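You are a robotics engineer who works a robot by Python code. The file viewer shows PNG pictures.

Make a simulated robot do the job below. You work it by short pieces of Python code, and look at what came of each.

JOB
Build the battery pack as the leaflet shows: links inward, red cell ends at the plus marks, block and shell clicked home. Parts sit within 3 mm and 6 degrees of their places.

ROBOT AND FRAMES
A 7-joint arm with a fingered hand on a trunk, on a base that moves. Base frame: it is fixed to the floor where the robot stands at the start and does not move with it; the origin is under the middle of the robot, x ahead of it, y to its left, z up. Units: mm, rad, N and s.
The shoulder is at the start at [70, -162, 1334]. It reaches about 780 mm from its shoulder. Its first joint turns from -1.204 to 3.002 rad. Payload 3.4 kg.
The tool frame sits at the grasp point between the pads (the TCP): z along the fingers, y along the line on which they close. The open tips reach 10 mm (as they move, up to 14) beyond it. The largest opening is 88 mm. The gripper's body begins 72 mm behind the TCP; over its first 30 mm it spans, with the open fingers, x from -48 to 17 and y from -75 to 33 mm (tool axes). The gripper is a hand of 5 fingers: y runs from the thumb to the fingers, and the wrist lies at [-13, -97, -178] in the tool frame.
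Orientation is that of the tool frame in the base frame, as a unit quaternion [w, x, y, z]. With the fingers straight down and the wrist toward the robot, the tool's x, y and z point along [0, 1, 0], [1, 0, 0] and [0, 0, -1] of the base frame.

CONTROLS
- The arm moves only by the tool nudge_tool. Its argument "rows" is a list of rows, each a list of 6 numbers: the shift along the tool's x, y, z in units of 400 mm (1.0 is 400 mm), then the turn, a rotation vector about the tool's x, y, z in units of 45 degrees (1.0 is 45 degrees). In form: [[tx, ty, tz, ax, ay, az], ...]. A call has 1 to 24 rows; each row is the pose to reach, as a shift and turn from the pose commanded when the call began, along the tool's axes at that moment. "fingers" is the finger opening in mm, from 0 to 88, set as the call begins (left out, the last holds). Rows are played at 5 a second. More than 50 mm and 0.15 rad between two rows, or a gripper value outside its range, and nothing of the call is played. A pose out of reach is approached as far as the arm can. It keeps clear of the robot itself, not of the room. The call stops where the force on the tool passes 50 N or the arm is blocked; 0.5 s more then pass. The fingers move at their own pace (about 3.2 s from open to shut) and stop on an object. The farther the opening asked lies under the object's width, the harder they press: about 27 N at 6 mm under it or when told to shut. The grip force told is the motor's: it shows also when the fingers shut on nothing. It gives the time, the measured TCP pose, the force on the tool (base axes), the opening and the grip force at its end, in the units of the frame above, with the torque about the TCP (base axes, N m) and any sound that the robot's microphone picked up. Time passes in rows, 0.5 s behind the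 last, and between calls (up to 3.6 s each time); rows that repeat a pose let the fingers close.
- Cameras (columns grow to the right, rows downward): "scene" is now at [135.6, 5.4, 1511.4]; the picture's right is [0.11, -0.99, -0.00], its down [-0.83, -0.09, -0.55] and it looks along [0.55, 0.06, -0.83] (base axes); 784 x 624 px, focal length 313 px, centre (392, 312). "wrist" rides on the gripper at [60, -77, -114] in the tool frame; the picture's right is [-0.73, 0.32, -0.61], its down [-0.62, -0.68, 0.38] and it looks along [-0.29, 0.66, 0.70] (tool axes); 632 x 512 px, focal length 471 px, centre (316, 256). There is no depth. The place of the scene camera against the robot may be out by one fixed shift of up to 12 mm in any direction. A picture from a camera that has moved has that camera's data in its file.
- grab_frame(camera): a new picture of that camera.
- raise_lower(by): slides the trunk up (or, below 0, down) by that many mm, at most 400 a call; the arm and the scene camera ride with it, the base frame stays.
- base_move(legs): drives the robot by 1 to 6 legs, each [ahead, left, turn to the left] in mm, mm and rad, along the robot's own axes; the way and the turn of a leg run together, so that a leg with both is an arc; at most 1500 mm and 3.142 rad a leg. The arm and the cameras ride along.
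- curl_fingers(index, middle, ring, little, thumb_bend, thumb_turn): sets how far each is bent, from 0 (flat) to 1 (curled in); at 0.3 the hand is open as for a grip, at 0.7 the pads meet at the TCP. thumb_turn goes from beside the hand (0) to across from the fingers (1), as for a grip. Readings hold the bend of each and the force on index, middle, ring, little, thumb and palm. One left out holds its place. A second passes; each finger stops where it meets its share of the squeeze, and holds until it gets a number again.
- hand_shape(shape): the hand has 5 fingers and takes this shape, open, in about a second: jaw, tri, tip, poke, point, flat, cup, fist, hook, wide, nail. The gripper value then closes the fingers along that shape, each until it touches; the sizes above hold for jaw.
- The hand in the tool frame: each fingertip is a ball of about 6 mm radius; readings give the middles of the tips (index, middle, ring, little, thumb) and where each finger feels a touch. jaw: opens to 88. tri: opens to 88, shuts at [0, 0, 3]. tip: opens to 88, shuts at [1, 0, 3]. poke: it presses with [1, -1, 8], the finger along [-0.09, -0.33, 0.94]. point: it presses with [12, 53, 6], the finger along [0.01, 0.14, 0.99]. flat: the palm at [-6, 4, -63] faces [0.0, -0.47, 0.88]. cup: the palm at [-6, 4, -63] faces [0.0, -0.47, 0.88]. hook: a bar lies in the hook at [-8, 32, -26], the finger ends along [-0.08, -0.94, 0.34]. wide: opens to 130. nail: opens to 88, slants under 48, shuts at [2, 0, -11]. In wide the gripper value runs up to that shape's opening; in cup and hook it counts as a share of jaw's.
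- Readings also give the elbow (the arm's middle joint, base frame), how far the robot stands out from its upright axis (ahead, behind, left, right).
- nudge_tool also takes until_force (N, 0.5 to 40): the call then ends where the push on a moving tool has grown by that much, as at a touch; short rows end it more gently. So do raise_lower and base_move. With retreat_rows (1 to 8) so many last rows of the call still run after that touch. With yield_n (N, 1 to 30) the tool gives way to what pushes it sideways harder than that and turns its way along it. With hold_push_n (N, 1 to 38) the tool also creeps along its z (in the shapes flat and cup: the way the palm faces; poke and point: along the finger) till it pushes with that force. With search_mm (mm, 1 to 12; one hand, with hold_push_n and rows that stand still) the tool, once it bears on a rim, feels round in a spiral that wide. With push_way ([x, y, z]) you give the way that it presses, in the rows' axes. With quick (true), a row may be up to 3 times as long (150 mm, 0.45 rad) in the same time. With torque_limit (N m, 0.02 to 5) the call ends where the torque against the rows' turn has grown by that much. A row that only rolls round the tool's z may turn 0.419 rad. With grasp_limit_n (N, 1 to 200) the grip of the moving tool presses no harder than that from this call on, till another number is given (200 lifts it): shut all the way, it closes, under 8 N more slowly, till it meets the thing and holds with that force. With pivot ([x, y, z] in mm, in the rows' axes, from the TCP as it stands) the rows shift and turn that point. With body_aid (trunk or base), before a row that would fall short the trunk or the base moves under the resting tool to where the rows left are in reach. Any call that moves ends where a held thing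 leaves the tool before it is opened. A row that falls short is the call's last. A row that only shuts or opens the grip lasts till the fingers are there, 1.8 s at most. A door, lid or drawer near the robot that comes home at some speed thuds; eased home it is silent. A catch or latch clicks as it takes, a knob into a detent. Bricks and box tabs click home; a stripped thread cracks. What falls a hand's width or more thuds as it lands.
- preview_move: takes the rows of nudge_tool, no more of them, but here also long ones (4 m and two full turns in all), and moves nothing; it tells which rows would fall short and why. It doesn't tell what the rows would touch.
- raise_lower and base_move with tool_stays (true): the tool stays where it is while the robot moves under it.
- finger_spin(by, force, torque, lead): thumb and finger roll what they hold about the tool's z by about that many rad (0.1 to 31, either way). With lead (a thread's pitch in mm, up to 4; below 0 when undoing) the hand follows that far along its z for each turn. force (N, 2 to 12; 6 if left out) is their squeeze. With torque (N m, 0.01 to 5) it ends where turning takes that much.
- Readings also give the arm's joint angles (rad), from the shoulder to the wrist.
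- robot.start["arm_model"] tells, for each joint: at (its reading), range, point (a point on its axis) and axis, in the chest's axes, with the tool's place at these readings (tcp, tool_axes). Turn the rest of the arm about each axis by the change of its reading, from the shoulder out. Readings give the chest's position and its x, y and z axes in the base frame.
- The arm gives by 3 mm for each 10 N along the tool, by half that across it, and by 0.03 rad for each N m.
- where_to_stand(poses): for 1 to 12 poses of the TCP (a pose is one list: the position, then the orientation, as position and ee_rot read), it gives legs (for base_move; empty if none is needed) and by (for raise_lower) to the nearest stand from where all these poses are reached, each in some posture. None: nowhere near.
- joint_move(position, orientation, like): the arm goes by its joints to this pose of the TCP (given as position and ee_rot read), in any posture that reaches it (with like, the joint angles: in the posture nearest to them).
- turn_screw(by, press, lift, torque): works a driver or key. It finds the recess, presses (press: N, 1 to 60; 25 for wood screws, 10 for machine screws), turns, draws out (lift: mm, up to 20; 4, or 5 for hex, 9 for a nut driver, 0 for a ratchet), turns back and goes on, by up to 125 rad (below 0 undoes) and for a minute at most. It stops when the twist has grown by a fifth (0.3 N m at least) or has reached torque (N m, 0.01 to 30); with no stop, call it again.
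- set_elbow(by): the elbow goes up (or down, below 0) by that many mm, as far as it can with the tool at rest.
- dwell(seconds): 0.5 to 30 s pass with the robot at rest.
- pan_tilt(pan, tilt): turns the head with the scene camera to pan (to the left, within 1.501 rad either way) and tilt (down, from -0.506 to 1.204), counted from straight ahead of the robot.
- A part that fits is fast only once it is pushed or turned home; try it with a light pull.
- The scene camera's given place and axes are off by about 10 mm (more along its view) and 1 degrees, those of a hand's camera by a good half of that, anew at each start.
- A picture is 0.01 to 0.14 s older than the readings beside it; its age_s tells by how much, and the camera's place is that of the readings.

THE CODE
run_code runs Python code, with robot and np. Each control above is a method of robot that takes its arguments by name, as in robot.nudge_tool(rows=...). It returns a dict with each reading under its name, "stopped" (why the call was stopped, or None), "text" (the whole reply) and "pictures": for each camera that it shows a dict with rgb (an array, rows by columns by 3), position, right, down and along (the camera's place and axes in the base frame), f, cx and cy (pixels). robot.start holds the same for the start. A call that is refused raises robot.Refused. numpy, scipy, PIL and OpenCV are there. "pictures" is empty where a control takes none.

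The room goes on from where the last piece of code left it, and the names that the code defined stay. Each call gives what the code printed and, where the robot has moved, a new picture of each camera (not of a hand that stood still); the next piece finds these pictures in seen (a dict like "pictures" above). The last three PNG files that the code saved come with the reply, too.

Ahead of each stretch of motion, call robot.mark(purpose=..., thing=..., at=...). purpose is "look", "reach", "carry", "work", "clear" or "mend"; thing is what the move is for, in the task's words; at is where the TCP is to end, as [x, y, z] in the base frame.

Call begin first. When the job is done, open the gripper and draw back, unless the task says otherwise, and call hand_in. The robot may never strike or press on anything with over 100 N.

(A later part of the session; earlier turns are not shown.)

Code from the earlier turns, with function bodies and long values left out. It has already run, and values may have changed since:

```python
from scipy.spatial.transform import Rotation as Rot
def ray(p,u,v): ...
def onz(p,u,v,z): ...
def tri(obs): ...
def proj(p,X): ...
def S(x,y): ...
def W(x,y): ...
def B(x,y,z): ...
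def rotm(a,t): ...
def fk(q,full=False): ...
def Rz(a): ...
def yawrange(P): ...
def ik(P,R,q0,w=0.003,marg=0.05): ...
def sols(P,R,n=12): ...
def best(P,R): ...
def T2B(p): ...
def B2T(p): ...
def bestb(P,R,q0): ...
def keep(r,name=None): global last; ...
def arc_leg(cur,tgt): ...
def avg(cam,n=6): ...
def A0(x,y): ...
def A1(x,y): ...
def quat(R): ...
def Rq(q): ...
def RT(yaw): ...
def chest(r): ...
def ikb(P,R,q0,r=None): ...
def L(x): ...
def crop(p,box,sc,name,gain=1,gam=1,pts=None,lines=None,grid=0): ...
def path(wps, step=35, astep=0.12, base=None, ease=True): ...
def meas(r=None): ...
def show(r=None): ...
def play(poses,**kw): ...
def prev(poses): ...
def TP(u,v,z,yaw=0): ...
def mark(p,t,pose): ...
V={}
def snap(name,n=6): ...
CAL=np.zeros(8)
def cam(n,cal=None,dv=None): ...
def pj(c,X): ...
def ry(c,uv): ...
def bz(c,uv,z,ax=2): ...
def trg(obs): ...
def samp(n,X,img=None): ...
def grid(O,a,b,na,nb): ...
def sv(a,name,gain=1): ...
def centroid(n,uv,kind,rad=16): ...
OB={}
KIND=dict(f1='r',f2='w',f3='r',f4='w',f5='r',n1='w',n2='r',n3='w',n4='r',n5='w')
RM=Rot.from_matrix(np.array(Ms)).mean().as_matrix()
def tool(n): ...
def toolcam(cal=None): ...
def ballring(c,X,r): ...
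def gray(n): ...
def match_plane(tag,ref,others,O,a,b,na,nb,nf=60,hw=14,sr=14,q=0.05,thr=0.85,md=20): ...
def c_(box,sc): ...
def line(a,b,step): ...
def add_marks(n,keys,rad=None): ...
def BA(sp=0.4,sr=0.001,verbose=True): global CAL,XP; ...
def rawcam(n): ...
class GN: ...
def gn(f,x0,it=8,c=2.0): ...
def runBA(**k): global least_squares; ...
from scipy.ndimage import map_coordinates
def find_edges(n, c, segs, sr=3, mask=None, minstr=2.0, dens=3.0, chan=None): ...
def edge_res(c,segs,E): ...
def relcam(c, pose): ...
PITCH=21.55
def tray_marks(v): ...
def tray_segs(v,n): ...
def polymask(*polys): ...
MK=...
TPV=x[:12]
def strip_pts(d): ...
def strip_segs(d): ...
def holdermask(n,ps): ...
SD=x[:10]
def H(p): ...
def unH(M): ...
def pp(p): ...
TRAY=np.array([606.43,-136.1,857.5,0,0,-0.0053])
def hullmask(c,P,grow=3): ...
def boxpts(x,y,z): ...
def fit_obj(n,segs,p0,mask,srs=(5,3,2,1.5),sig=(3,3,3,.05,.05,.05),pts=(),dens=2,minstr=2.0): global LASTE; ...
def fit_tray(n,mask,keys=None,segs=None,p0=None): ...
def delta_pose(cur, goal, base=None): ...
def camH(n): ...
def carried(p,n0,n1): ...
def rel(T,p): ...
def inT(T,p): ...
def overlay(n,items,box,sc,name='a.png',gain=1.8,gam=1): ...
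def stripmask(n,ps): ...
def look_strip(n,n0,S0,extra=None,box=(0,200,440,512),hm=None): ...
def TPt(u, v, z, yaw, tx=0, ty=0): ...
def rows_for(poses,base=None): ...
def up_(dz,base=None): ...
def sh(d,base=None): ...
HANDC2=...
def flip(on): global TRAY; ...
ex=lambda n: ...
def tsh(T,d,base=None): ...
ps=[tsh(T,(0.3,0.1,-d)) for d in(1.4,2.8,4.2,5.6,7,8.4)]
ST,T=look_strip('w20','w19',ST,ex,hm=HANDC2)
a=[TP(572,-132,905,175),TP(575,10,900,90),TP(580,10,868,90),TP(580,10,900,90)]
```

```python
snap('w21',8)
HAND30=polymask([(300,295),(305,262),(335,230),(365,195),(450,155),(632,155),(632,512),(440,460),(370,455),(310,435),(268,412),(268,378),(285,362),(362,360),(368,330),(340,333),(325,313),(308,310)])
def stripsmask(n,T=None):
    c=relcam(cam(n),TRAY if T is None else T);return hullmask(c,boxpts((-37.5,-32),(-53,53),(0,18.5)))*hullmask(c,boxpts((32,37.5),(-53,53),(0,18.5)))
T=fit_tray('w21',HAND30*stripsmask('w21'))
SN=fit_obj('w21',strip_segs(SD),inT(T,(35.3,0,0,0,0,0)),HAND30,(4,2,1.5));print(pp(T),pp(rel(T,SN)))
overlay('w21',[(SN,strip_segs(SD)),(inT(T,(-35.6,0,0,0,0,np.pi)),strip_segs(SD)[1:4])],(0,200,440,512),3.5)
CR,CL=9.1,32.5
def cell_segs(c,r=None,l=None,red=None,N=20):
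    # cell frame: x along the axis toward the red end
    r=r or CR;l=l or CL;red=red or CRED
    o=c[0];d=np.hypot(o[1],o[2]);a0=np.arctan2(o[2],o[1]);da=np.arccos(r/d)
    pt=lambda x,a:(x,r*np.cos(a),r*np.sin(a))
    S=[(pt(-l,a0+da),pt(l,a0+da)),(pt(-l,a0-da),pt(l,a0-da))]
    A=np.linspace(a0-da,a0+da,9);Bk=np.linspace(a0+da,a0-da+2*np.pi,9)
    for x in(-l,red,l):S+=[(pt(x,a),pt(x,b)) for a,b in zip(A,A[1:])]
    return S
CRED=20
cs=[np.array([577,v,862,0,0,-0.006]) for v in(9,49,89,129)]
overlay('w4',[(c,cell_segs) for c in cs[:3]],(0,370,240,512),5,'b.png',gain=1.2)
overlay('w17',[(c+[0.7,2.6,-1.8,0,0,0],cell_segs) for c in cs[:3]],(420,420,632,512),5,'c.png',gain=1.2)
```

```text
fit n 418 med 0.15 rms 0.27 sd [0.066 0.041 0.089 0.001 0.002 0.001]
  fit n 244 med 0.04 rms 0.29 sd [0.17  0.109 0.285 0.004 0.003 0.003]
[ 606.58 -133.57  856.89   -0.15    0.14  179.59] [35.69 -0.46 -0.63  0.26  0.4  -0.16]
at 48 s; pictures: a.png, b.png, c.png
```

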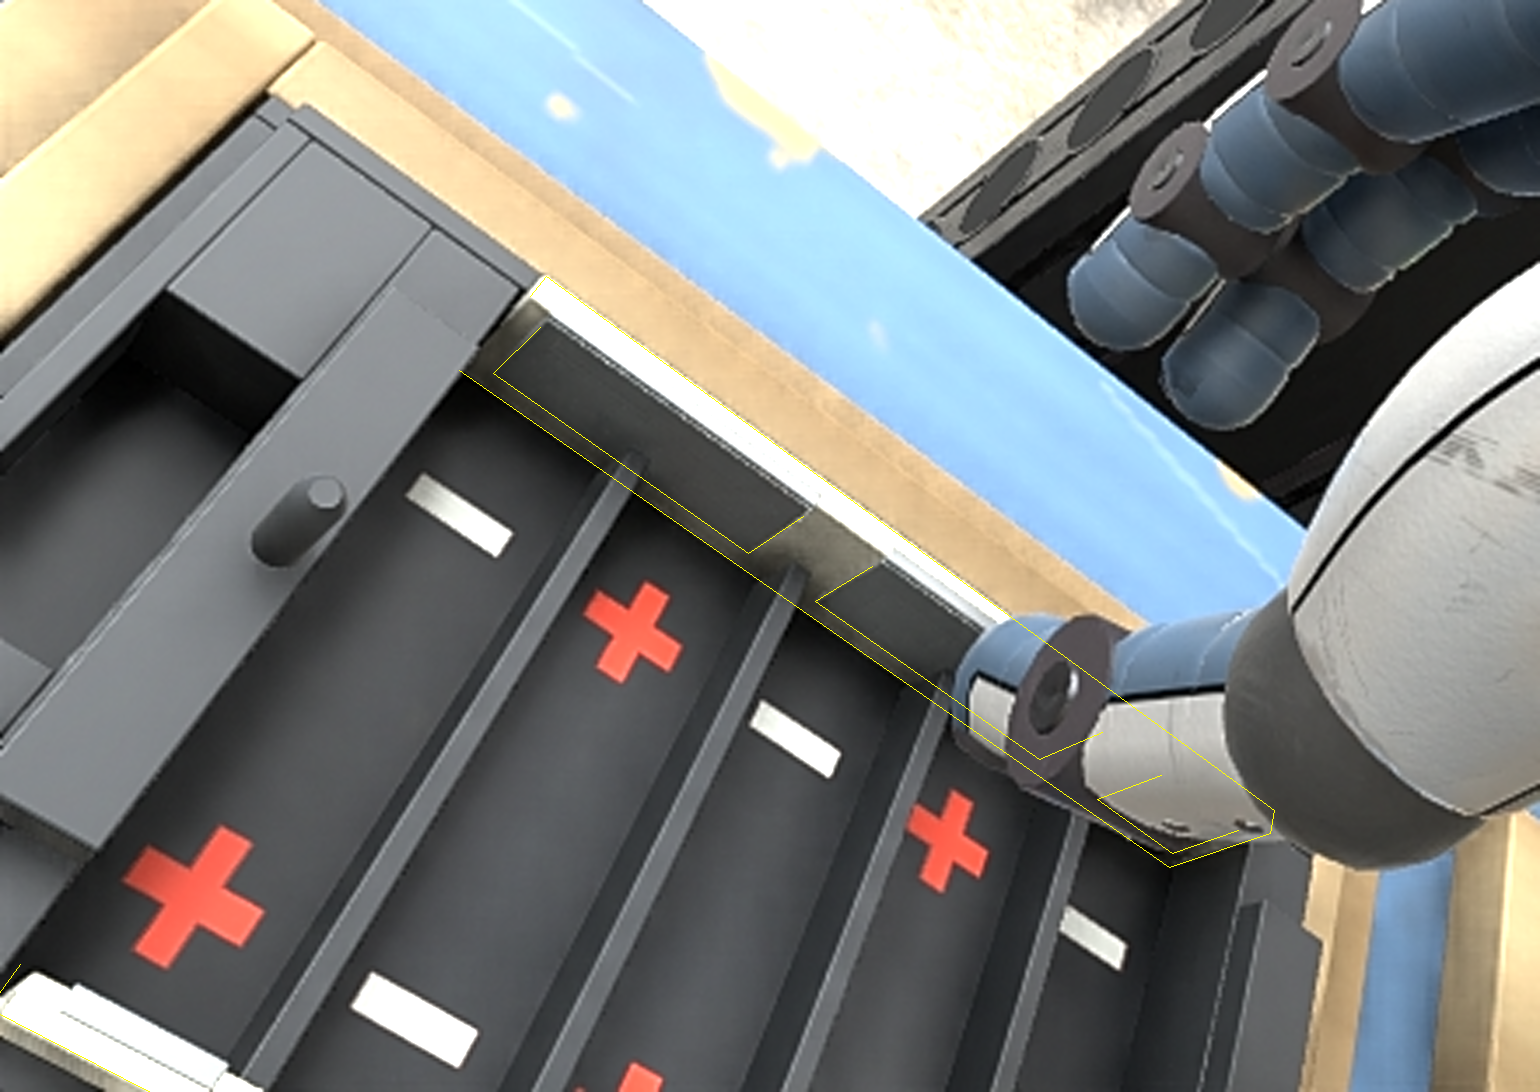

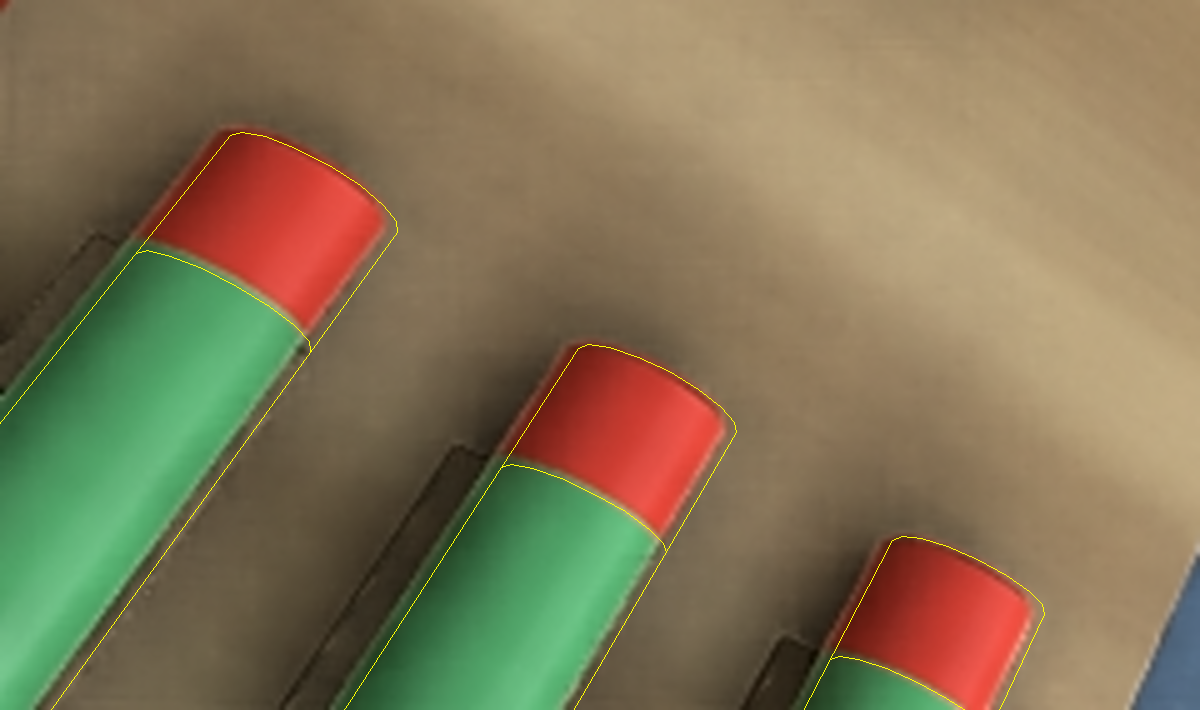

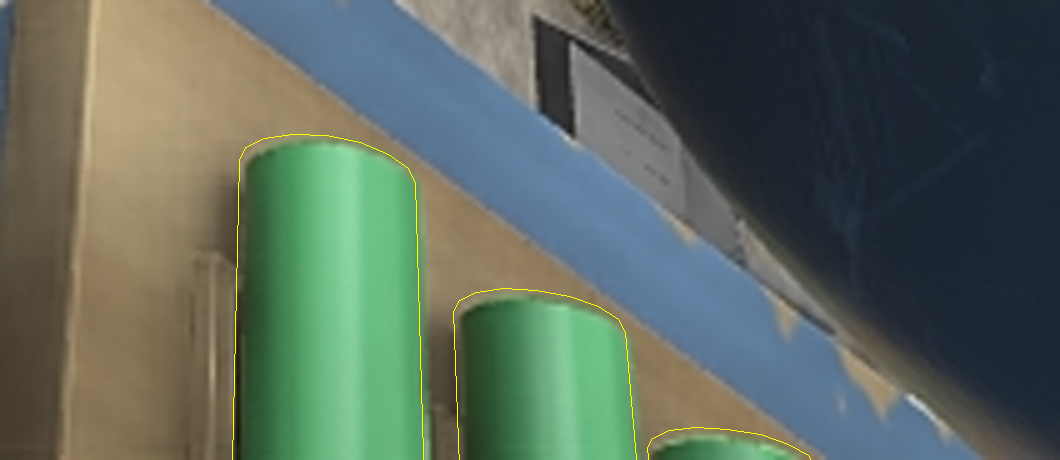

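```python
CAL[3:6]+=RM.T@np.array([1.3,0.15,0]);TRAY0=np.array([606.6,-134.8,857.2,0,0,-0.0058]);flip(False)
CELLS=[np.array([577.2+0.23*k,11.4+40*k,862,0,0,-0.0058]) for k in range(5)]
g=TP(577.2,12,888,89.7)
ps=path([TP(575,-20,908,105),g],step=35,astep=0.14)
mark('reach','cell',g);r=play(ps)
```

```text
t 50.8 stopped None | TCP [574.9  12.3 888. ] cmd [577.2  12.  888. ] yaw 89.4 z [-0.002  0.    -1.   ] | F [-1.3  0.3 -0.8] M [-0.    0.02  0.01] | w 30.5 0.1 [0.0, 0.1, 0.0, 0.0, 0.0, 0.0]
  q [1.361, 0.77, -2.344, 1.815, -1.244, 0.185, 2.126] tips [[7.1, 20.0, 2.5], [-6.9, 21.3, 3.0], [-20.9, -6.0, -45.9], [-30.7, -6.5, -51.9], [-0.4, -22.7, 3.4]] chest [ 226.8  117.8 1334. ]
   joints allow a turn about the tool's z of [0.0, -3.665]
at 51 s; pictures: scene, wrist
```

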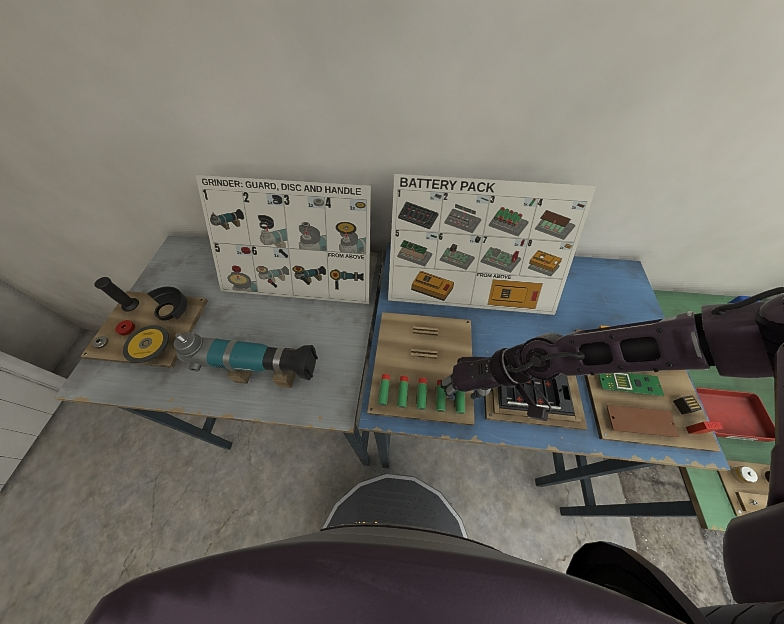

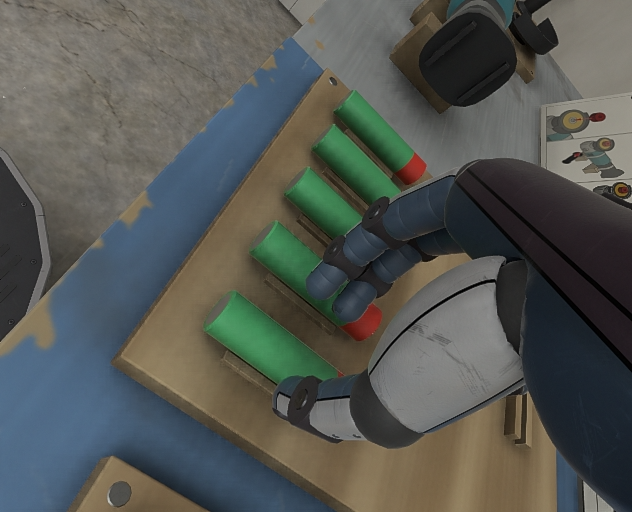

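```python
snap('c1a',8)
def cell_segs(c,r=None,l=None,red=None,N=20):
    r=r or CR;l=l or CL;red=red or CRED
    o=c[0];d=np.hypot(o[1],o[2]);a0=np.arctan2(o[2],o[1]);da=np.arccos(r/d)
    pt=lambda x,a:(x,r*np.cos(a),r*np.sin(a))
    S=[(pt(-l,a0+da),pt(l,a0+da)),(pt(-l,a0-da),pt(l,a0-da))]
    A=np.linspace(a0-da,a0+da,9);Bk=np.linspace(a0+da,a0-da+2*np.pi,9)
    for x in(-l,red,l):S+=[(pt(x,a),pt(x,b)) for a,b in zip(A,A[1:])]
    x=l*np.sign(o[0]);S+=[(pt(x,a),pt(x,b)) for a,b in zip(Bk,Bk[1:])]
    return S
overlay('c1a',[(c,cell_segs) for c in CELLS],(120,60,520,500),3,gain=1.2)
```

```text
at 51 s; pictures: a.png
```

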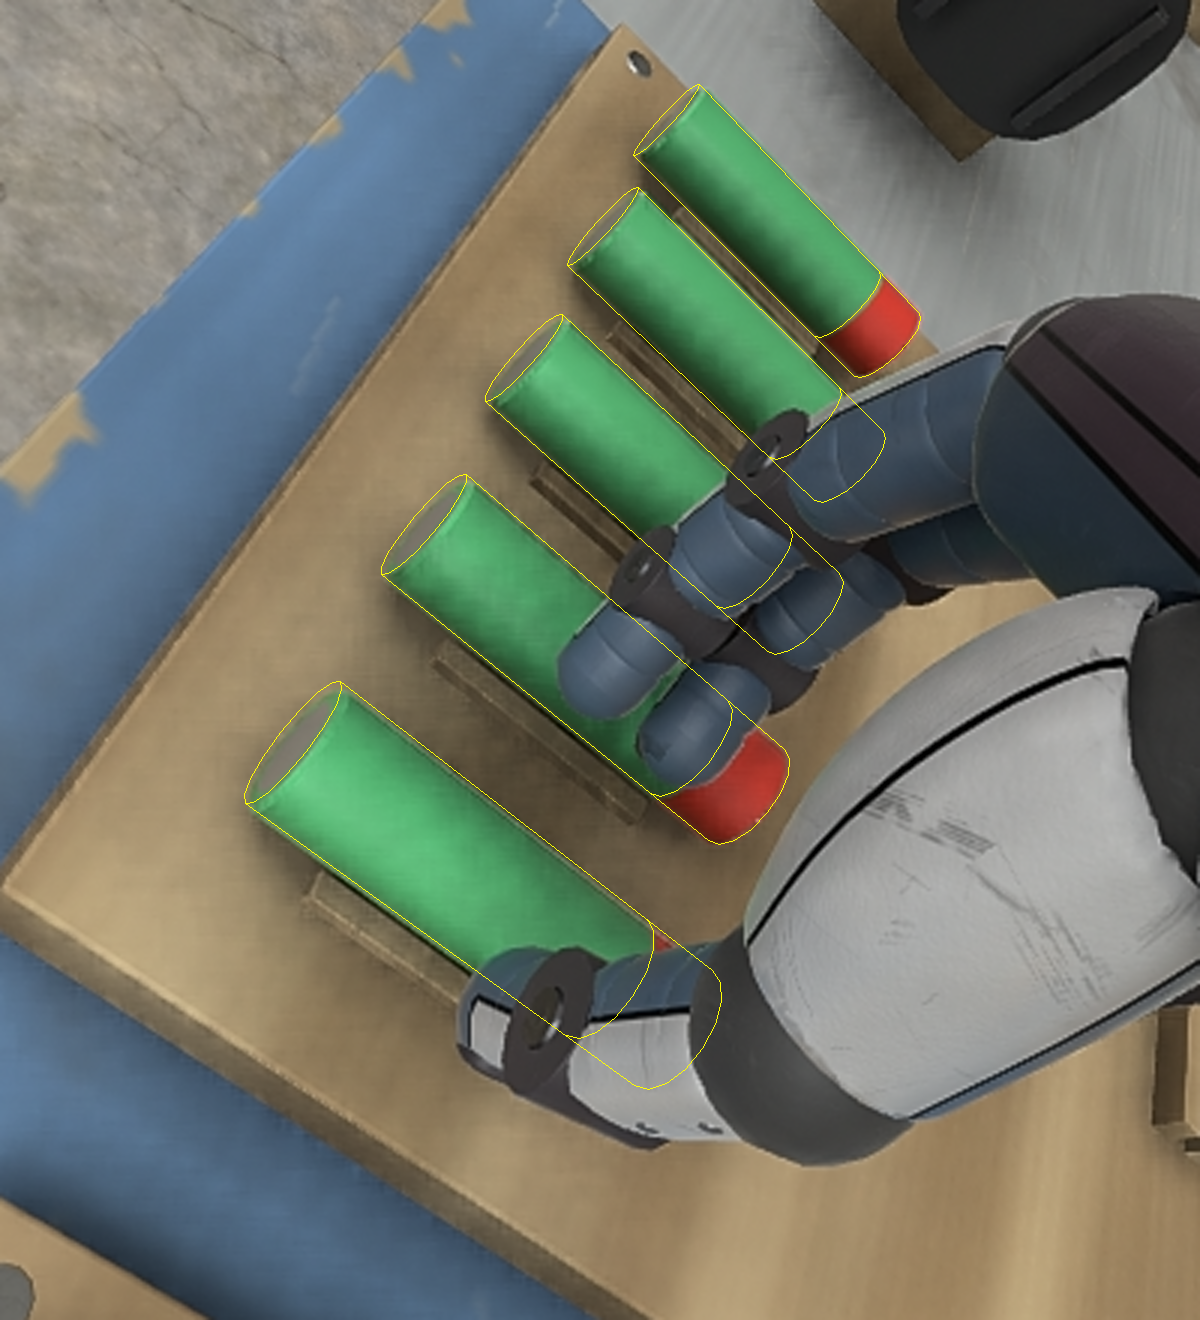

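```python
print(tool('c1a')[0])
g=sh(CELLS[0][:3]+[0,0.7,5.0]-tool('c1a')[0]);mark('reach','cell',g)
play(path([g],step=12))
play([g]*4,fingers=0,grasp_limit_n=10)
def trayp(a,b,z): return inT(TRAY0,(a,b,z,0,0,0))[:3]
g=TP(*trayp(0,-21.55,44),269.7)
ps=[up_(6),up_(20)]+path([TP(582,0,905,105),TP(595,-70,920,180),TP(605,-150,912,255),g],base=up_(20),step=35,astep=0.146,ease=False);print(len(ps));prev(ps+[up_(-27,g)])
```

```text
[574.399  10.286 888.308]
t 51.9 stopped None | TCP [578.4  12.6 867.2] cmd [580.   13.8 866.7] yaw 89.7 z [ 0.003  0.008 -1.   ] | F [-0.7 -2.3  7.8] M [ 0.26 -0.06 -0.01] | w 30.2 0.1 [0.0, 7.6, 0.1, 0.0, 0.0, 0.0]
  q [1.255, 0.763, -2.251, 1.733, -1.199, 0.216, 2.03] tips [[7.1, 20.0, 2.5], [-7.8, 19.2, 1.6], [-20.9, -6.0, -45.9], [-30.7, -6.5, -51.9], [-0.4, -22.7, 3.4]] chest [ 226.1  118.5 1334.1]
   touch [None, [-6.2, 33.5, -0.7], None, None, None]
   joints allow a turn about the tool's z of [0.175, -3.84]
t 54.4 stopped None | TCP [578.7  14.3 866. ] cmd [580.   13.8 866.7] yaw 89.7 z [ 0.  0. -1.] | F [0.3 1.1 0.3] M [ 0.04  0.05 -0.02] | w 12.8 9.9 [4.5, 5.1, 0.0, 0.0, 9.5, 0.0]
  q [1.257, 0.756, -2.262, 1.728, -1.203, 0.213, 2.039] tips [[7.9, 10.6, 3.4], [-7.8, 11.2, 2.8], [-21.2, -6.4, -53.6], [-30.8, -6.6, -58.1], [-0.6, -15.1, 1.6]] chest [ 227.4  118.2 1334.3]
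   mean force [0.04, -0.34, 0.98]
   touch [[7.2, 7.4, 3.0], [-8.9, 6.4, 3.0], None, None, [-0.3, -10.0, 2.9]]
   joints allow a turn about the tool's z of [0.175, -3.84]
24
every row is in reach
fingertips at the last pose, as now bent (base frame): [[633.0, 42.0, 872.0], [618.0, 37.0, 872.0], [601.0, 49.0, 928.0], [591.0, 46.0, 933.0], [618.0, 64.0, 873.0]]
at 54 s; pictures: scene, wrist
```

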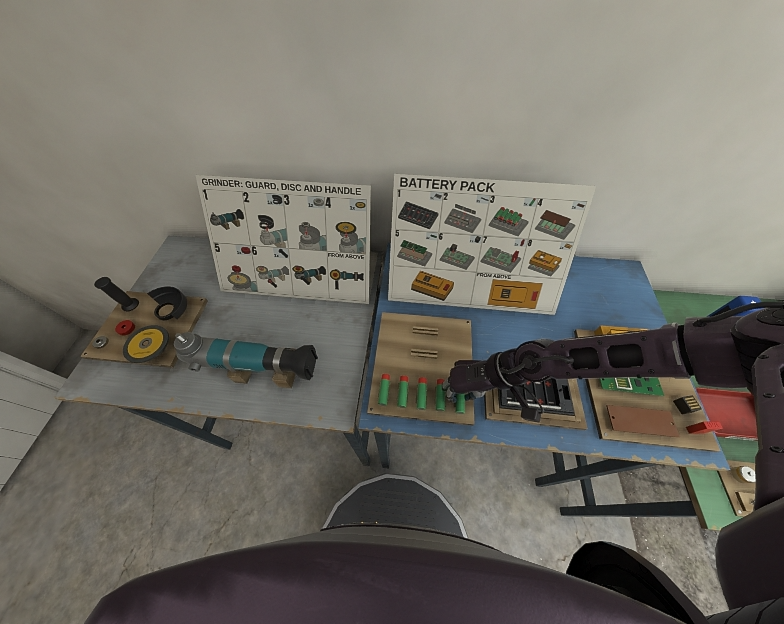

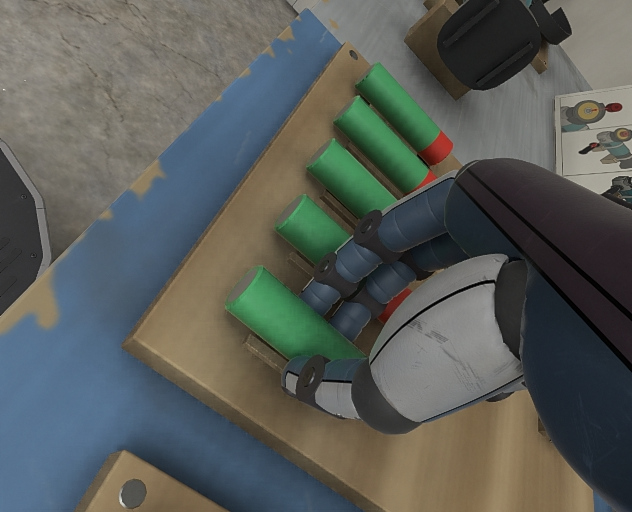

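```python
snap('c1b',6)
tc=toolcam()
print('DIP',bz(tc,(325,268),13.5,0),'PIP',bz(tc,(368.5,228),14,0),'thumb IP',bz(tc,(312,371),7.5,0))
print('open30 DIP',bz(tc,(333.5,249.5),13.5,0),'PIP',bz(tc,(376,212),14,0),'thumb IP',bz(tc,(303,398),7.5,0))
HANDCELL=polymask([(297,298),(310,268),(325,247),(368,205),(450,165),(632,160),(632,512),(440,440),(375,438),(350,424),(310,410),(281,398),(278,372),(295,353),(325,352),(364,356),(345,341),(325,325),(303,311)])
C=fit_obj('c1b',cell_segs,CELLS[0],HANDCELL);print(pp(C),tool('c1b')[0])
overlay('c1b',[(C,cell_segs),(CELLS[1],cell_segs)],(200,170,450,440),5,gain=1.2)
```

```text
DIP [13.5   17.311 -9.177] PIP [ 14.     25.69  -28.257] thumb IP [  7.5   -22.295 -16.028]
open30 DIP [13.5   26.567 -9.43 ] PIP [ 14.     33.471 -29.101] thumb IP [  7.5   -31.056 -16.778]
  fit n 100 med 0.09 rms 0.45 sd [0.082 0.192 0.324 0.048 0.003 0.003]
[577.84  11.58 861.4   -0.33  -0.28  -2.54] [577.536  13.415 865.095]
at 54 s; pictures: a.png
```

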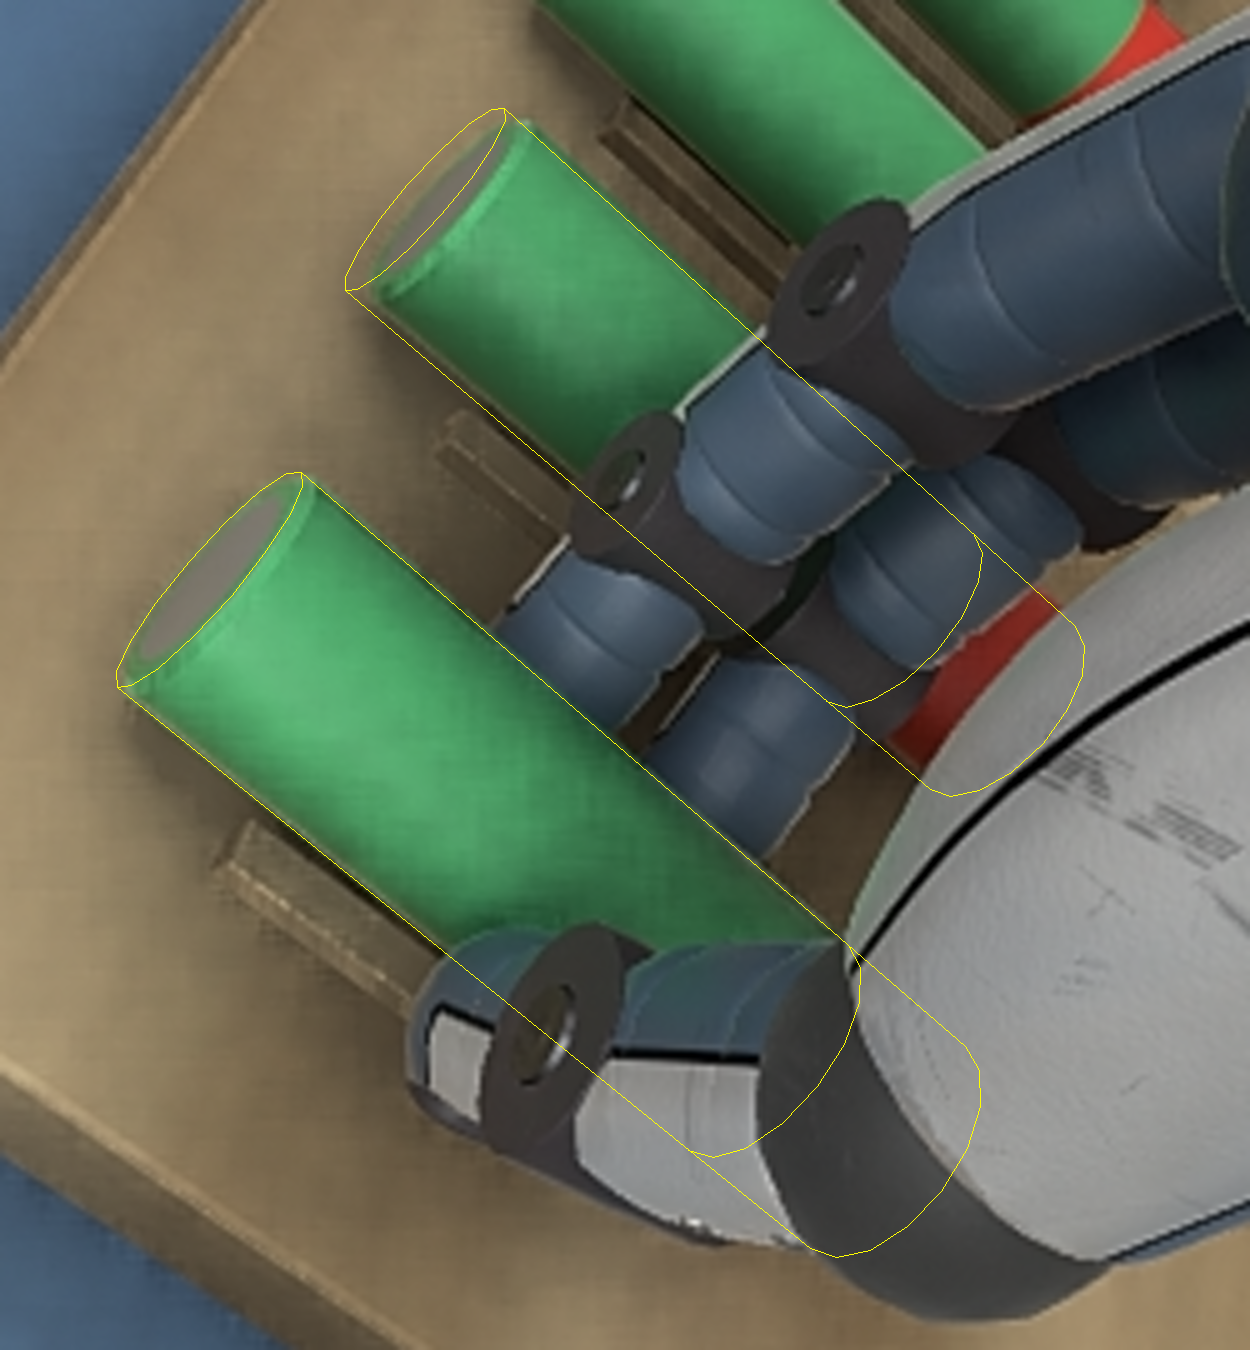

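```python
mark('carry','cell',g);r=play(ps)
```

```text
t 59.7 stopped None | TCP [ 603.9 -156.1  902.2] cmd [ 606.5 -156.3  901.2] yaw -90.4 z [-0.007 -0.003 -1.   ] | F [-0.1  0.3 -0.3] M [-0.01 -0.02  0.  ] | w 12.8 10.7 [5.2, 4.9, 0.0, 0.1, 10.3, 0.1]
  q [1.527, 0.585, -2.56, 1.847, -2.061, 1.283, -0.031] tips [[8.2, 10.7, 2.6], [-7.8, 10.5, 3.6], [-22.1, -4.8, -55.0], [-31.2, -5.1, -59.2], [-0.6, -15.1, 1.6]] chest [ 226.   117.7 1333.5]
   touch [[8.4, 6.6, 3.5], [-8.0, 7.5, 2.4], None, None, [0.1, -11.0, 3.1]]
   joints allow a turn about the tool's z of [6.109, -0.873]
at 60 s; pictures: scene, wrist
```

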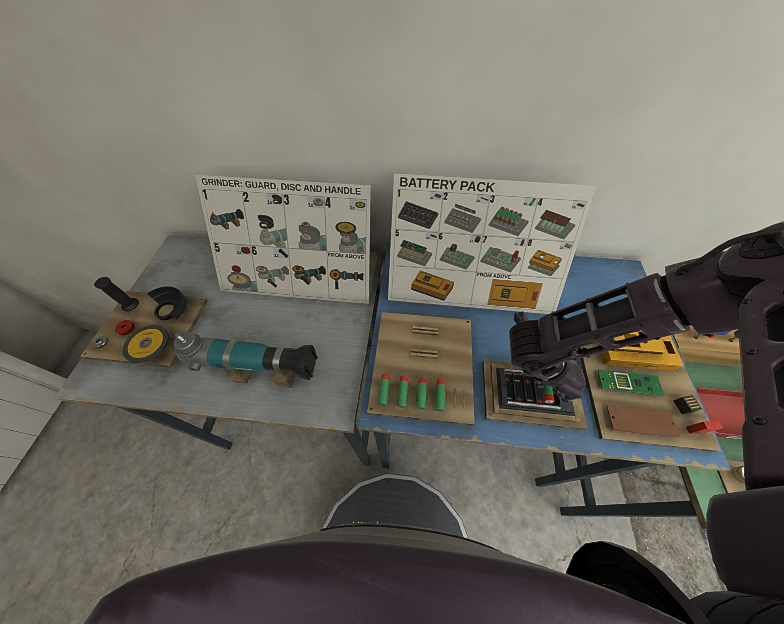

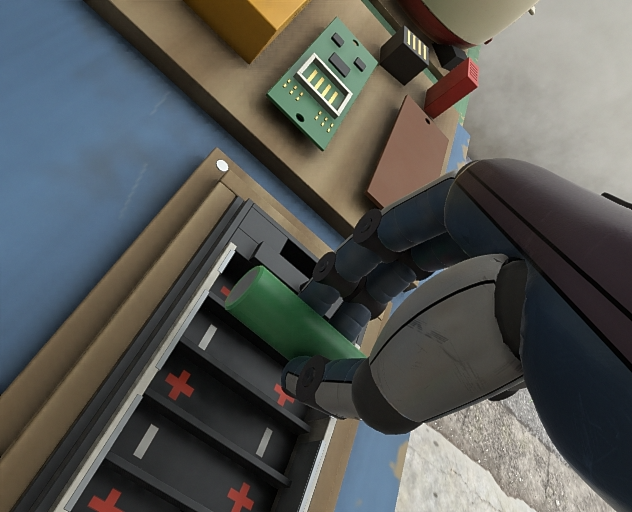

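```python
def tray_segs2(c=None):
    ma,ra,rh,rt,wa,wb,wh,oa,pa,ph,ob,mz=TPV;S=[]
    for j in(1.5,.5,-.5,-1.5):
        b=j*PITCH
        S+=[((-ra,b+rt,rh),(ra,b+rt,rh),(0,-1,0)),((-ra,b-rt,rh),(ra,b-rt,rh),(0,1,0))]
    for sg in(1,-1):
        S+=[((-pa,sg*wb,ph),(pa,sg*wb,ph),(0,sg,0))]
    return S
def cellmask(n,C):
    a=np.linspace(0,2*np.pi,16);return hullmask(relcam(cam(n),C),[(x,CR*np.cos(t),CR*np.sin(t)) for x in(-CL,CL) for t in a],2)
def platmask(n):
    c=relcam(cam(n),TRAY);return hullmask(c,boxpts((-26,26),(54.5,62),(0,18.4)),0)*hullmask(c,boxpts((-26,26),(-54.5,-62),(0,18.4)),0)
snap('c1c',8);C0=carried(C,'c1b','c1c')
C=fit_obj('c1c',cell_segs,C0,HANDCELL)
T=fit_tray('c1c',HANDCELL*cellmask('c1c',C)*stripsmask('c1c')*platmask('c1c'),segs=tray_segs2());print(pp(T),pp(rel(T,C)))
STR=lambda T:[(inT(T,(35.6,0,0,0,0,0)),strip_segs(SD)[1:4]),(inT(T,(-35.6,0,0,0,0,np.pi)),strip_segs(SD)[1:4])]
overlay('c1c',[(C,cell_segs),(T,tray_segs2)]+STR(T),(0,200,440,512),3.5)
```

```text
fit n 104 med 0.07 rms 0.3 sd [0.063 0.167 0.267 0.047 0.003 0.002]
  fit n 231 med 0.28 rms 0.49 sd [0.061 0.078 0.16  0.003 0.002 0.001]
[ 607.39 -134.53  857.33    0.07   -0.04   -0.54] [ -1.48 -19.48  43.39  -0.22   0.63 178.68]
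at 60 s; pictures: a.png
```

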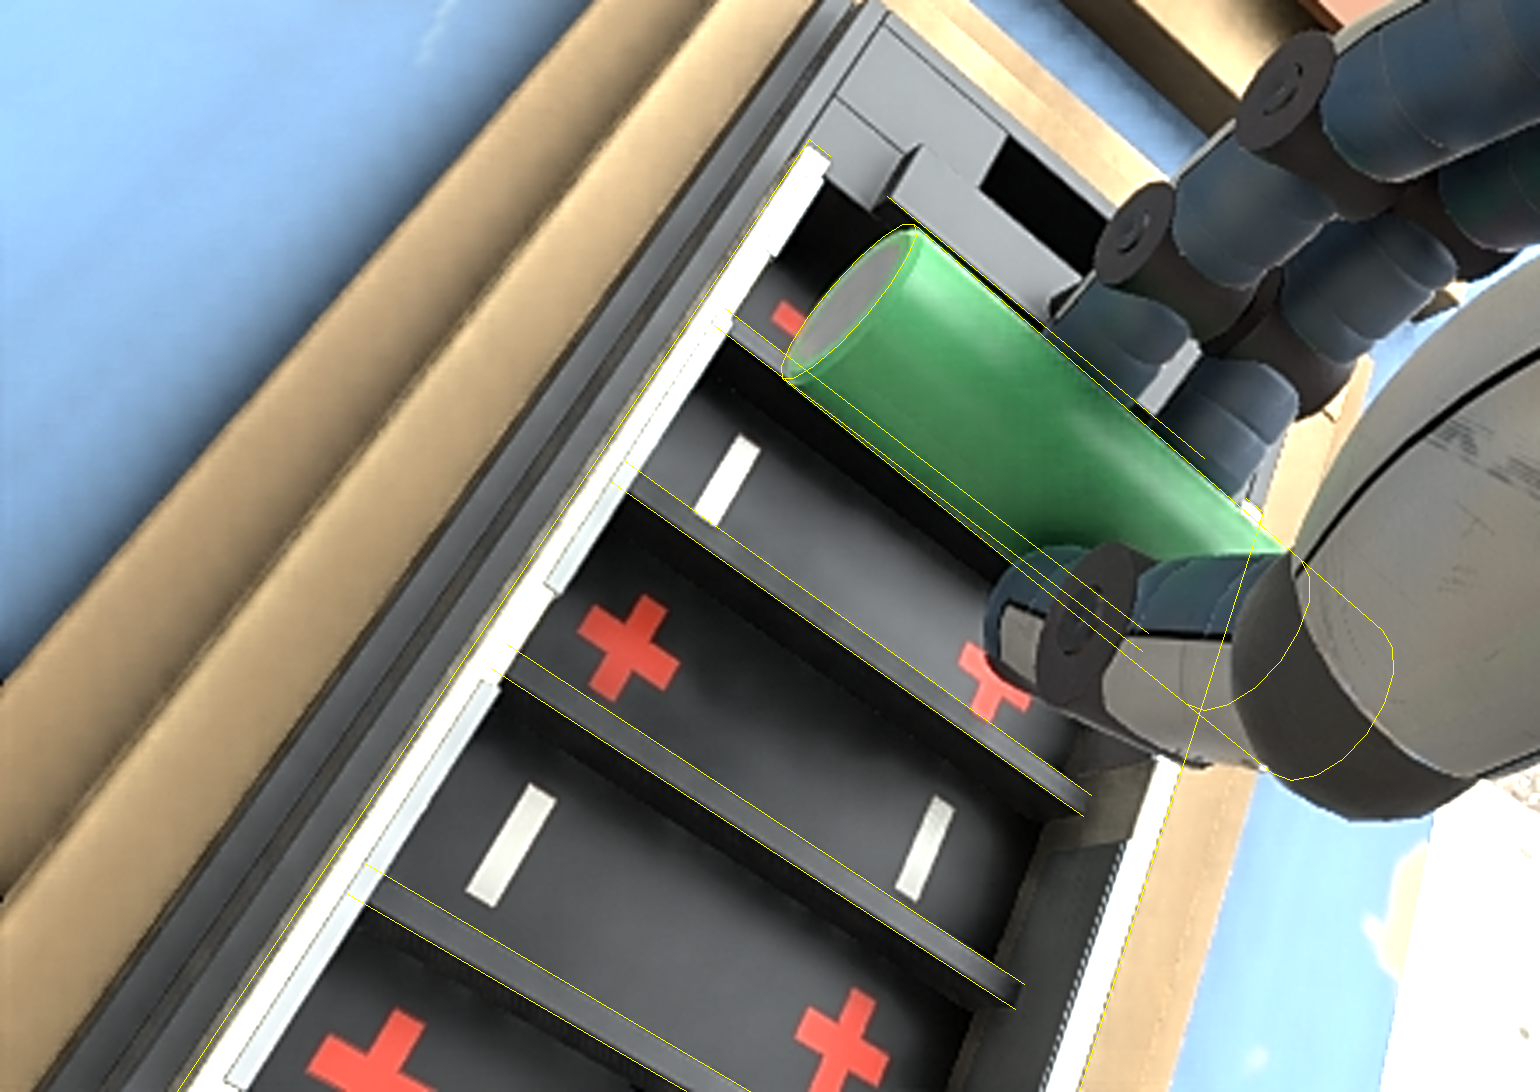

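```python
def cell_goal(T,C,a,b,z,turned):
    # goal pose keeping the cell's roll
    Rr=H(rel(T,C))[:3,:3];ax=Rr[:,0];tg=np.array([-1. if turned else 1.,0,0])
    v=np.cross(ax,tg);D=Rot.from_rotvec(v/np.linalg.norm(v)*np.arcsin(np.linalg.norm(v))).as_matrix()
    return inT(T,np.r_[a,b,z,Rot.from_matrix(D@Rr).as_rotvec()])
g=delta_pose(C,cell_goal(T,C,-0.1,-21.55,29,True));mark('carry','cell',up_(-15,g))
r=play([up_(8,g),up_(3,g),g])
```

```text
t 60.7 stopped None | TCP [ 608.6 -159.4  887.1] cmd [ 607.9 -158.4  886.8] yaw -89.3 z [-0.014 -0.002 -1.   ] | F [ 0.1  0.3 -0.1] M [-0.01  0.   -0.01] | w 13.3 10.1 [5.4, 4.5, 0.0, 0.0, 10.0, 0.0]
  q [1.489, 0.571, -2.562, 1.791, -2.077, 1.255, -0.059] tips [[7.1, 10.7, 2.8], [-7.9, 10.8, 3.0], [-22.1, -4.8, -55.0], [-31.2, -5.1, -59.2], [1.1, -15.2, 2.1]] chest [ 226.1  118.1 1333.5]
   touch [[6.9, 8.1, 2.9], [-8.2, 7.0, 2.9], None, None, [-0.6, -11.1, 3.1]]
   joints allow a turn about the tool's z of [6.283, -0.873]
at 61 s; pictures: scene, wrist
```

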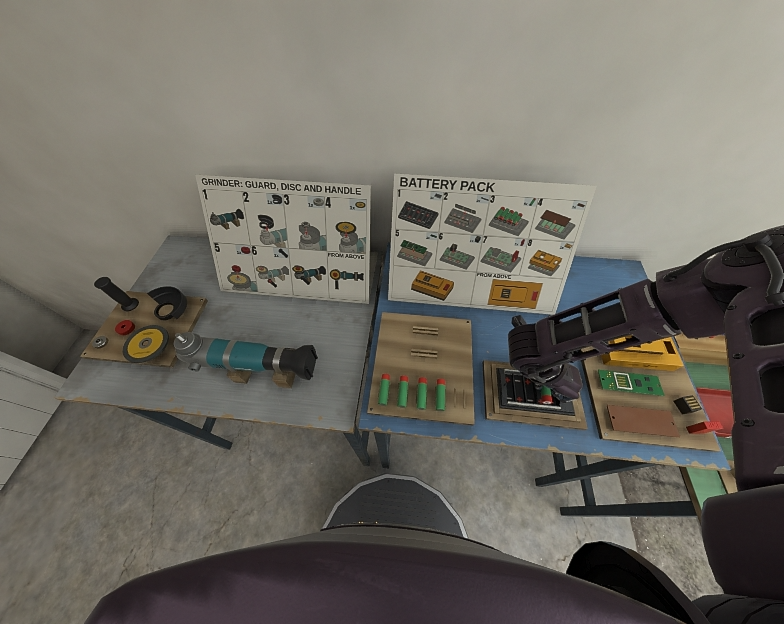

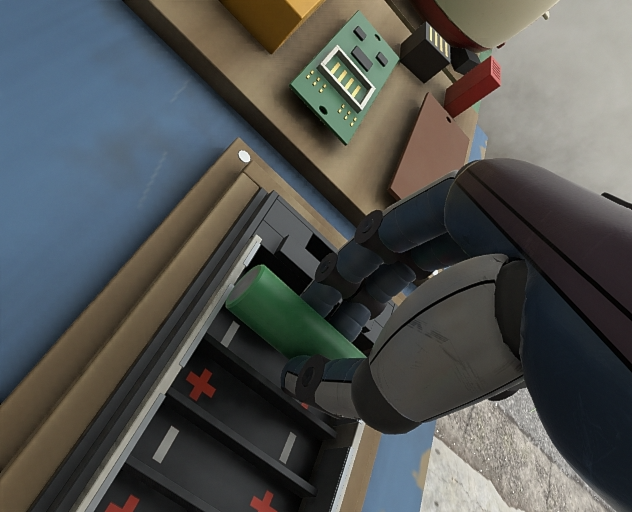

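```python
PLACED=[]
def placedmask(n):
    m=np.ones((512,632),np.float32)
    for i in PLACED:m=m*cellmask(n,inT(TRAY,(0,(3-i)*PITCH,9.1,0,0,0)))
    return m
def look_cell(n,n0,C,hm=None):
    hm=HANDCELL if hm is None else hm
    snap(n,8);C0=carried(C,n0,n);C=fit_obj(n,cell_segs,C0,hm)
    T=fit_tray(n,hm*cellmask(n,C)*stripsmask(n)*platmask(n)*placedmask(n),segs=tray_segs2());print('tray',pp(T),'cell',pp(rel(T,C)),'slip',pp(rel(C0,C)))
    print('ends',[(H(rel(T,C))@np.r_[x,0,0,1])[:3].round(2) for x in(CL,-CL)],'tool',(np.linalg.inv(H(T))@np.r_[tool(n)[0],1])[:3].round(1))
    overlay(n,[(C,cell_segs),(T,tray_segs2)]+STR(T),(0,200,440,512),3.5);return C,T
C,T=look_cell('c1d','c1c',C)
```

```text
fit n 102 med 0.09 rms 0.38 sd [0.071 0.173 0.271 0.047 0.003 0.003]
  fit n 203 med 0.32 rms 0.47 sd [0.079 0.084 0.155 0.003 0.003 0.001]
tray [ 606.32 -133.73  858.2     0.09   -0.07   -0.46] cell [  1.39 -21.51  28.82   0.01  -0.07 178.74] slip [-0.02 -0.12  0.36  0.22 -0.22 -1.04]
ends [array([-31.1 , -20.8 ,  28.86]), array([ 33.89, -22.23,  28.78])] tool [  1.1 -25.   29.7]
at 61 s; pictures: a.png
```

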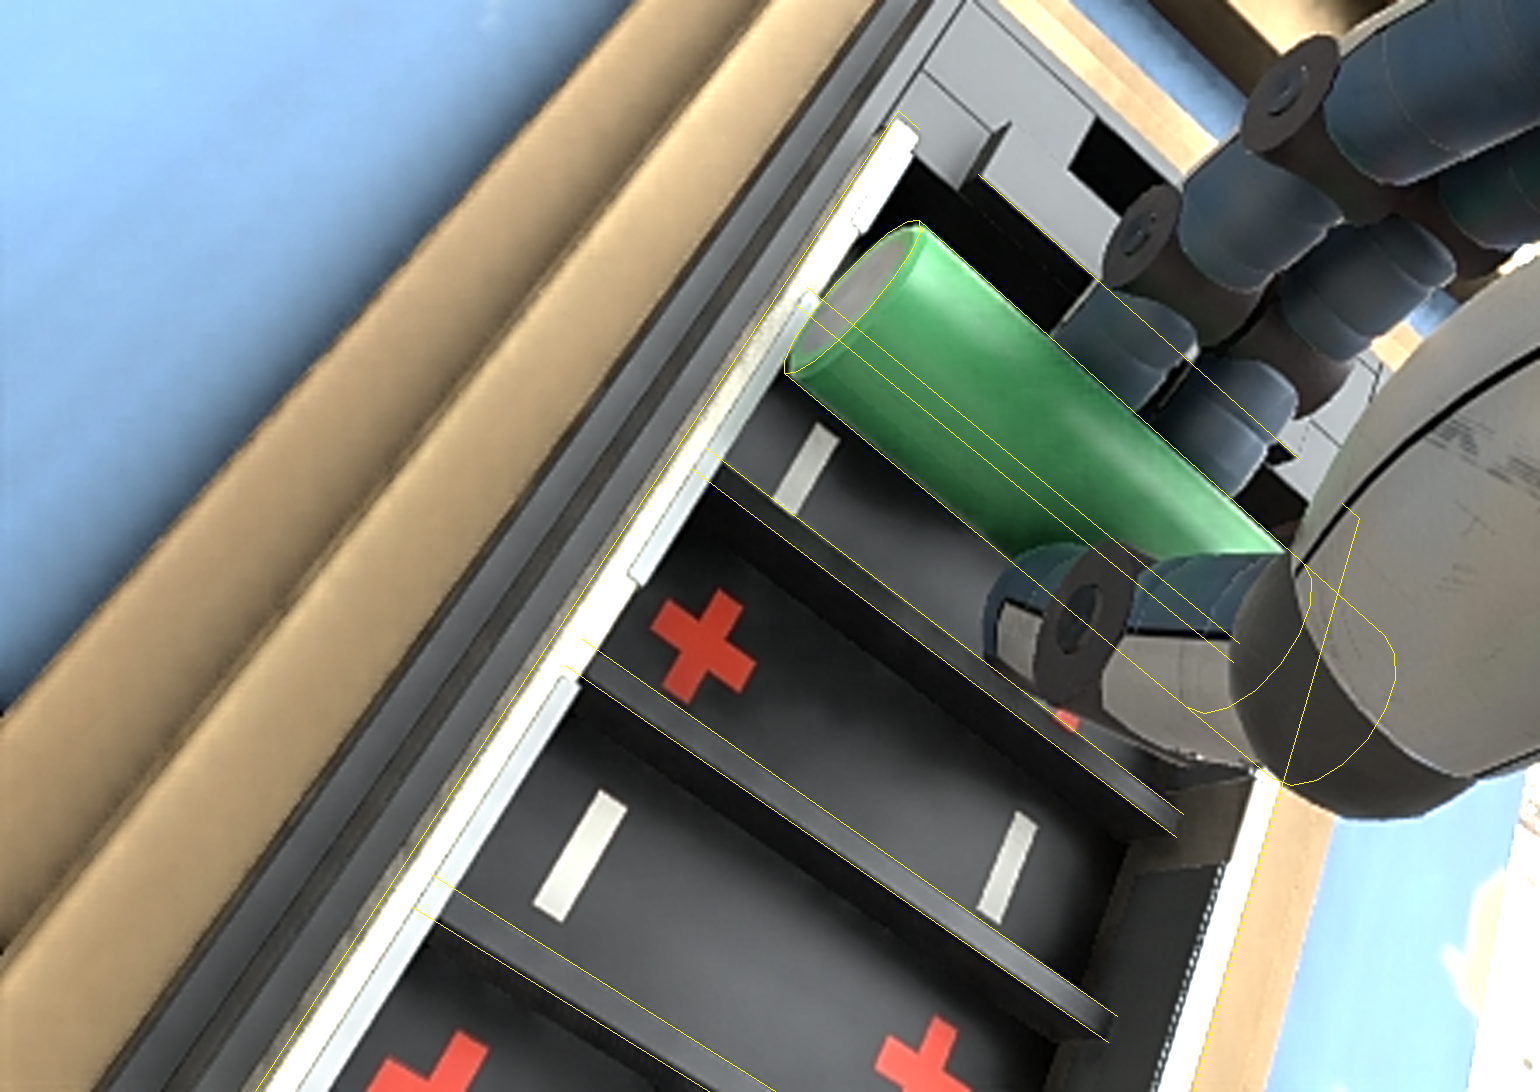

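```python
def find_edges(n,c,segs,sr=3,mask=None,minstr=2.0,dens=3.0,chan=None):
    img=np.asarray(V[n]['rgb'],float);out=[]
    if EGAM!=1: img=100*(img/100)**EGAM
    for i,sg in enumerate(segs):
        a,b=pj(c,np.array(sg[:2],float));ln=np.linalg.norm(b-a)
        if ln<4 or ln>3000:continue
        t=(b-a)/ln;nr=np.array([-t[1],t[0]]);ks=np.arange(-sr-1,sr+1.01,0.25)
        for d in np.arange(2,ln-1.5,dens):
            q=a+t*d
            if not(6<q[0]<626 and 6<q[1]<506):continue
            if mask is not None and mask[int(q[1]),int(q[0])]<0.5:continue
            P=q+ks[:,None,None]*nr+np.arange(-1.5,1.6,1)[None,:,None]*t
            pr=np.stack([map_coordinates(img[...,ch],[P[...,1]-0.5,P[...,0]-0.5],order=1).mean(1) for ch in range(3)],1)
            gr=pr[4:]-pr[:-4];g=np.linalg.norm(gr,axis=1)/np.sqrt(3)
            if len(sg)>2: g=g*(gr.mean(1)*np.sign((pj(c,np.array(sg[0],float)+np.array(sg[2])*0.5)-a)@nr)>0)
            g=np.convolve(g,[.25,.5,.25],'same');kk=ks[2:-2];j=g.argmax()
            if j<2 or j>len(g)-3 or g[j]<minstr:continue
            w=np.clip(g[j-2:j+3]-0.6*g[j],0,None)
            out.append((i,q+nr*(w@kk[j-2:j+3])/w.sum()))
    return out
def intool(n,p):
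    P,R=tool(n);M=np.eye(4);M[:3,:3]=R;M[:3,3]=P;return unH(np.linalg.inv(M)@H(p))
for EGAM in(1,2):
    for n in('c1b','c1c','c1d'):
        c=fit_obj(n,cell_segs,carried(C,'c1d',n),HANDCELL);print(EGAM,n,pp(intool(n,c)))
EGAM=1
# refit the tray's sizes with the same edge finder
names=['w2','w3','w9'];x=np.r_[TPV,TRAY,TRAY,TRAY];TPV0=TPV.copy()
for sr in(2,1.5):
    Es={n:find_edges(n,relcam(cam(n),x[12+6*j:18+6*j]),tray_segs(x[:12],n),sr,MK[n],minstr=1.5) for j,n in enumerate(names)}
    def f(x):
        r=[(x[:12]-TPV)/2,[(x[11]-0.1)/0.1]]
        for j,n in enumerate(names):
            ps=x[12+6*j:18+6*j];c=relcam(cam(n),ps);M=tray_marks(x[:12])
            r+=[edge_res(c,tray_segs(x[:12],n),Es[n])/0.4,(ps-TRAY)/np.array([2,2,2,.002,.002,.01])]+[(pj(c,M[k])-OB[k][n])/0.1 for k in KIND if n in OB[k]]
        return np.concatenate(r)
    o=gn(f,x);x=o.x
TPV=x[:12];print(TPV0,TPV)
C,T=look_cell('c1d','c1d',C)
```

```text
fit n 102 med 0.08 rms 0.47 sd [0.081 0.205 0.338 0.048 0.003 0.003]
1 c1b [  -0.3    -1.87    3.58  179.51    0.35 -177.86]
  fit n 102 med 0.06 rms 0.24 sd [0.066 0.167 0.266 0.047 0.003 0.002]
1 c1c [   0.2    -3.16    1.69  179.55   -0.81 -178.57]
  fit n 99 med 0.09 rms 0.29 sd [0.068 0.174 0.274 0.047 0.003 0.003]
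1 c1d [   0.21   -3.18    1.46  179.72   -0.58 -177.58]
  fit n 101 med 0.07 rms 0.47 sd [0.078 0.204 0.316 0.048 0.003 0.003]
2 c1b [  -1.1     0.11    6.87  179.64   -0.07 -178.05]
  fit n 102 med 0.08 rms 0.3 sd [0.068 0.17  0.272 0.047 0.003 0.002]
2 c1c [   0.04   -2.84    2.2   179.48   -0.74 -178.46]
  fit n 100 med 0.09 rms 0.25 sd [0.068 0.175 0.277 0.047 0.003 0.003]
2 c1d [   0.06   -2.87    2.    179.76   -0.6  -177.48]
[20.336 32.798  8.823  1.29  37.099 52.559 13.487 40.5   26.001 18.366 62.2   -0.027] [20.325 32.746  8.895  1.256 37.116 52.591 13.525 40.5   26.    18.44  62.2   -0.   ]
  fit n 99 med 0.09 rms 0.29 sd [0.068 0.174 0.274 0.047 0.003 0.003]
  fit n 206 med 0.33 rms 0.46 sd [0.076 0.082 0.15  0.003 0.002 0.001]
tray [ 606.29 -133.82  857.97    0.05   -0.08   -0.44] cell [  1.27 -21.8   28.48  -0.07  -0.14 178.69] slip [ 0.15  0.36 -0.56 -0.03 -0.05 -0.04]
ends [array([-31.22, -21.06,  28.56]), array([ 33.76, -22.55,  28.4 ])] tool [  1.1 -25.   30. ]
at 61 s; pictures: a.png
```

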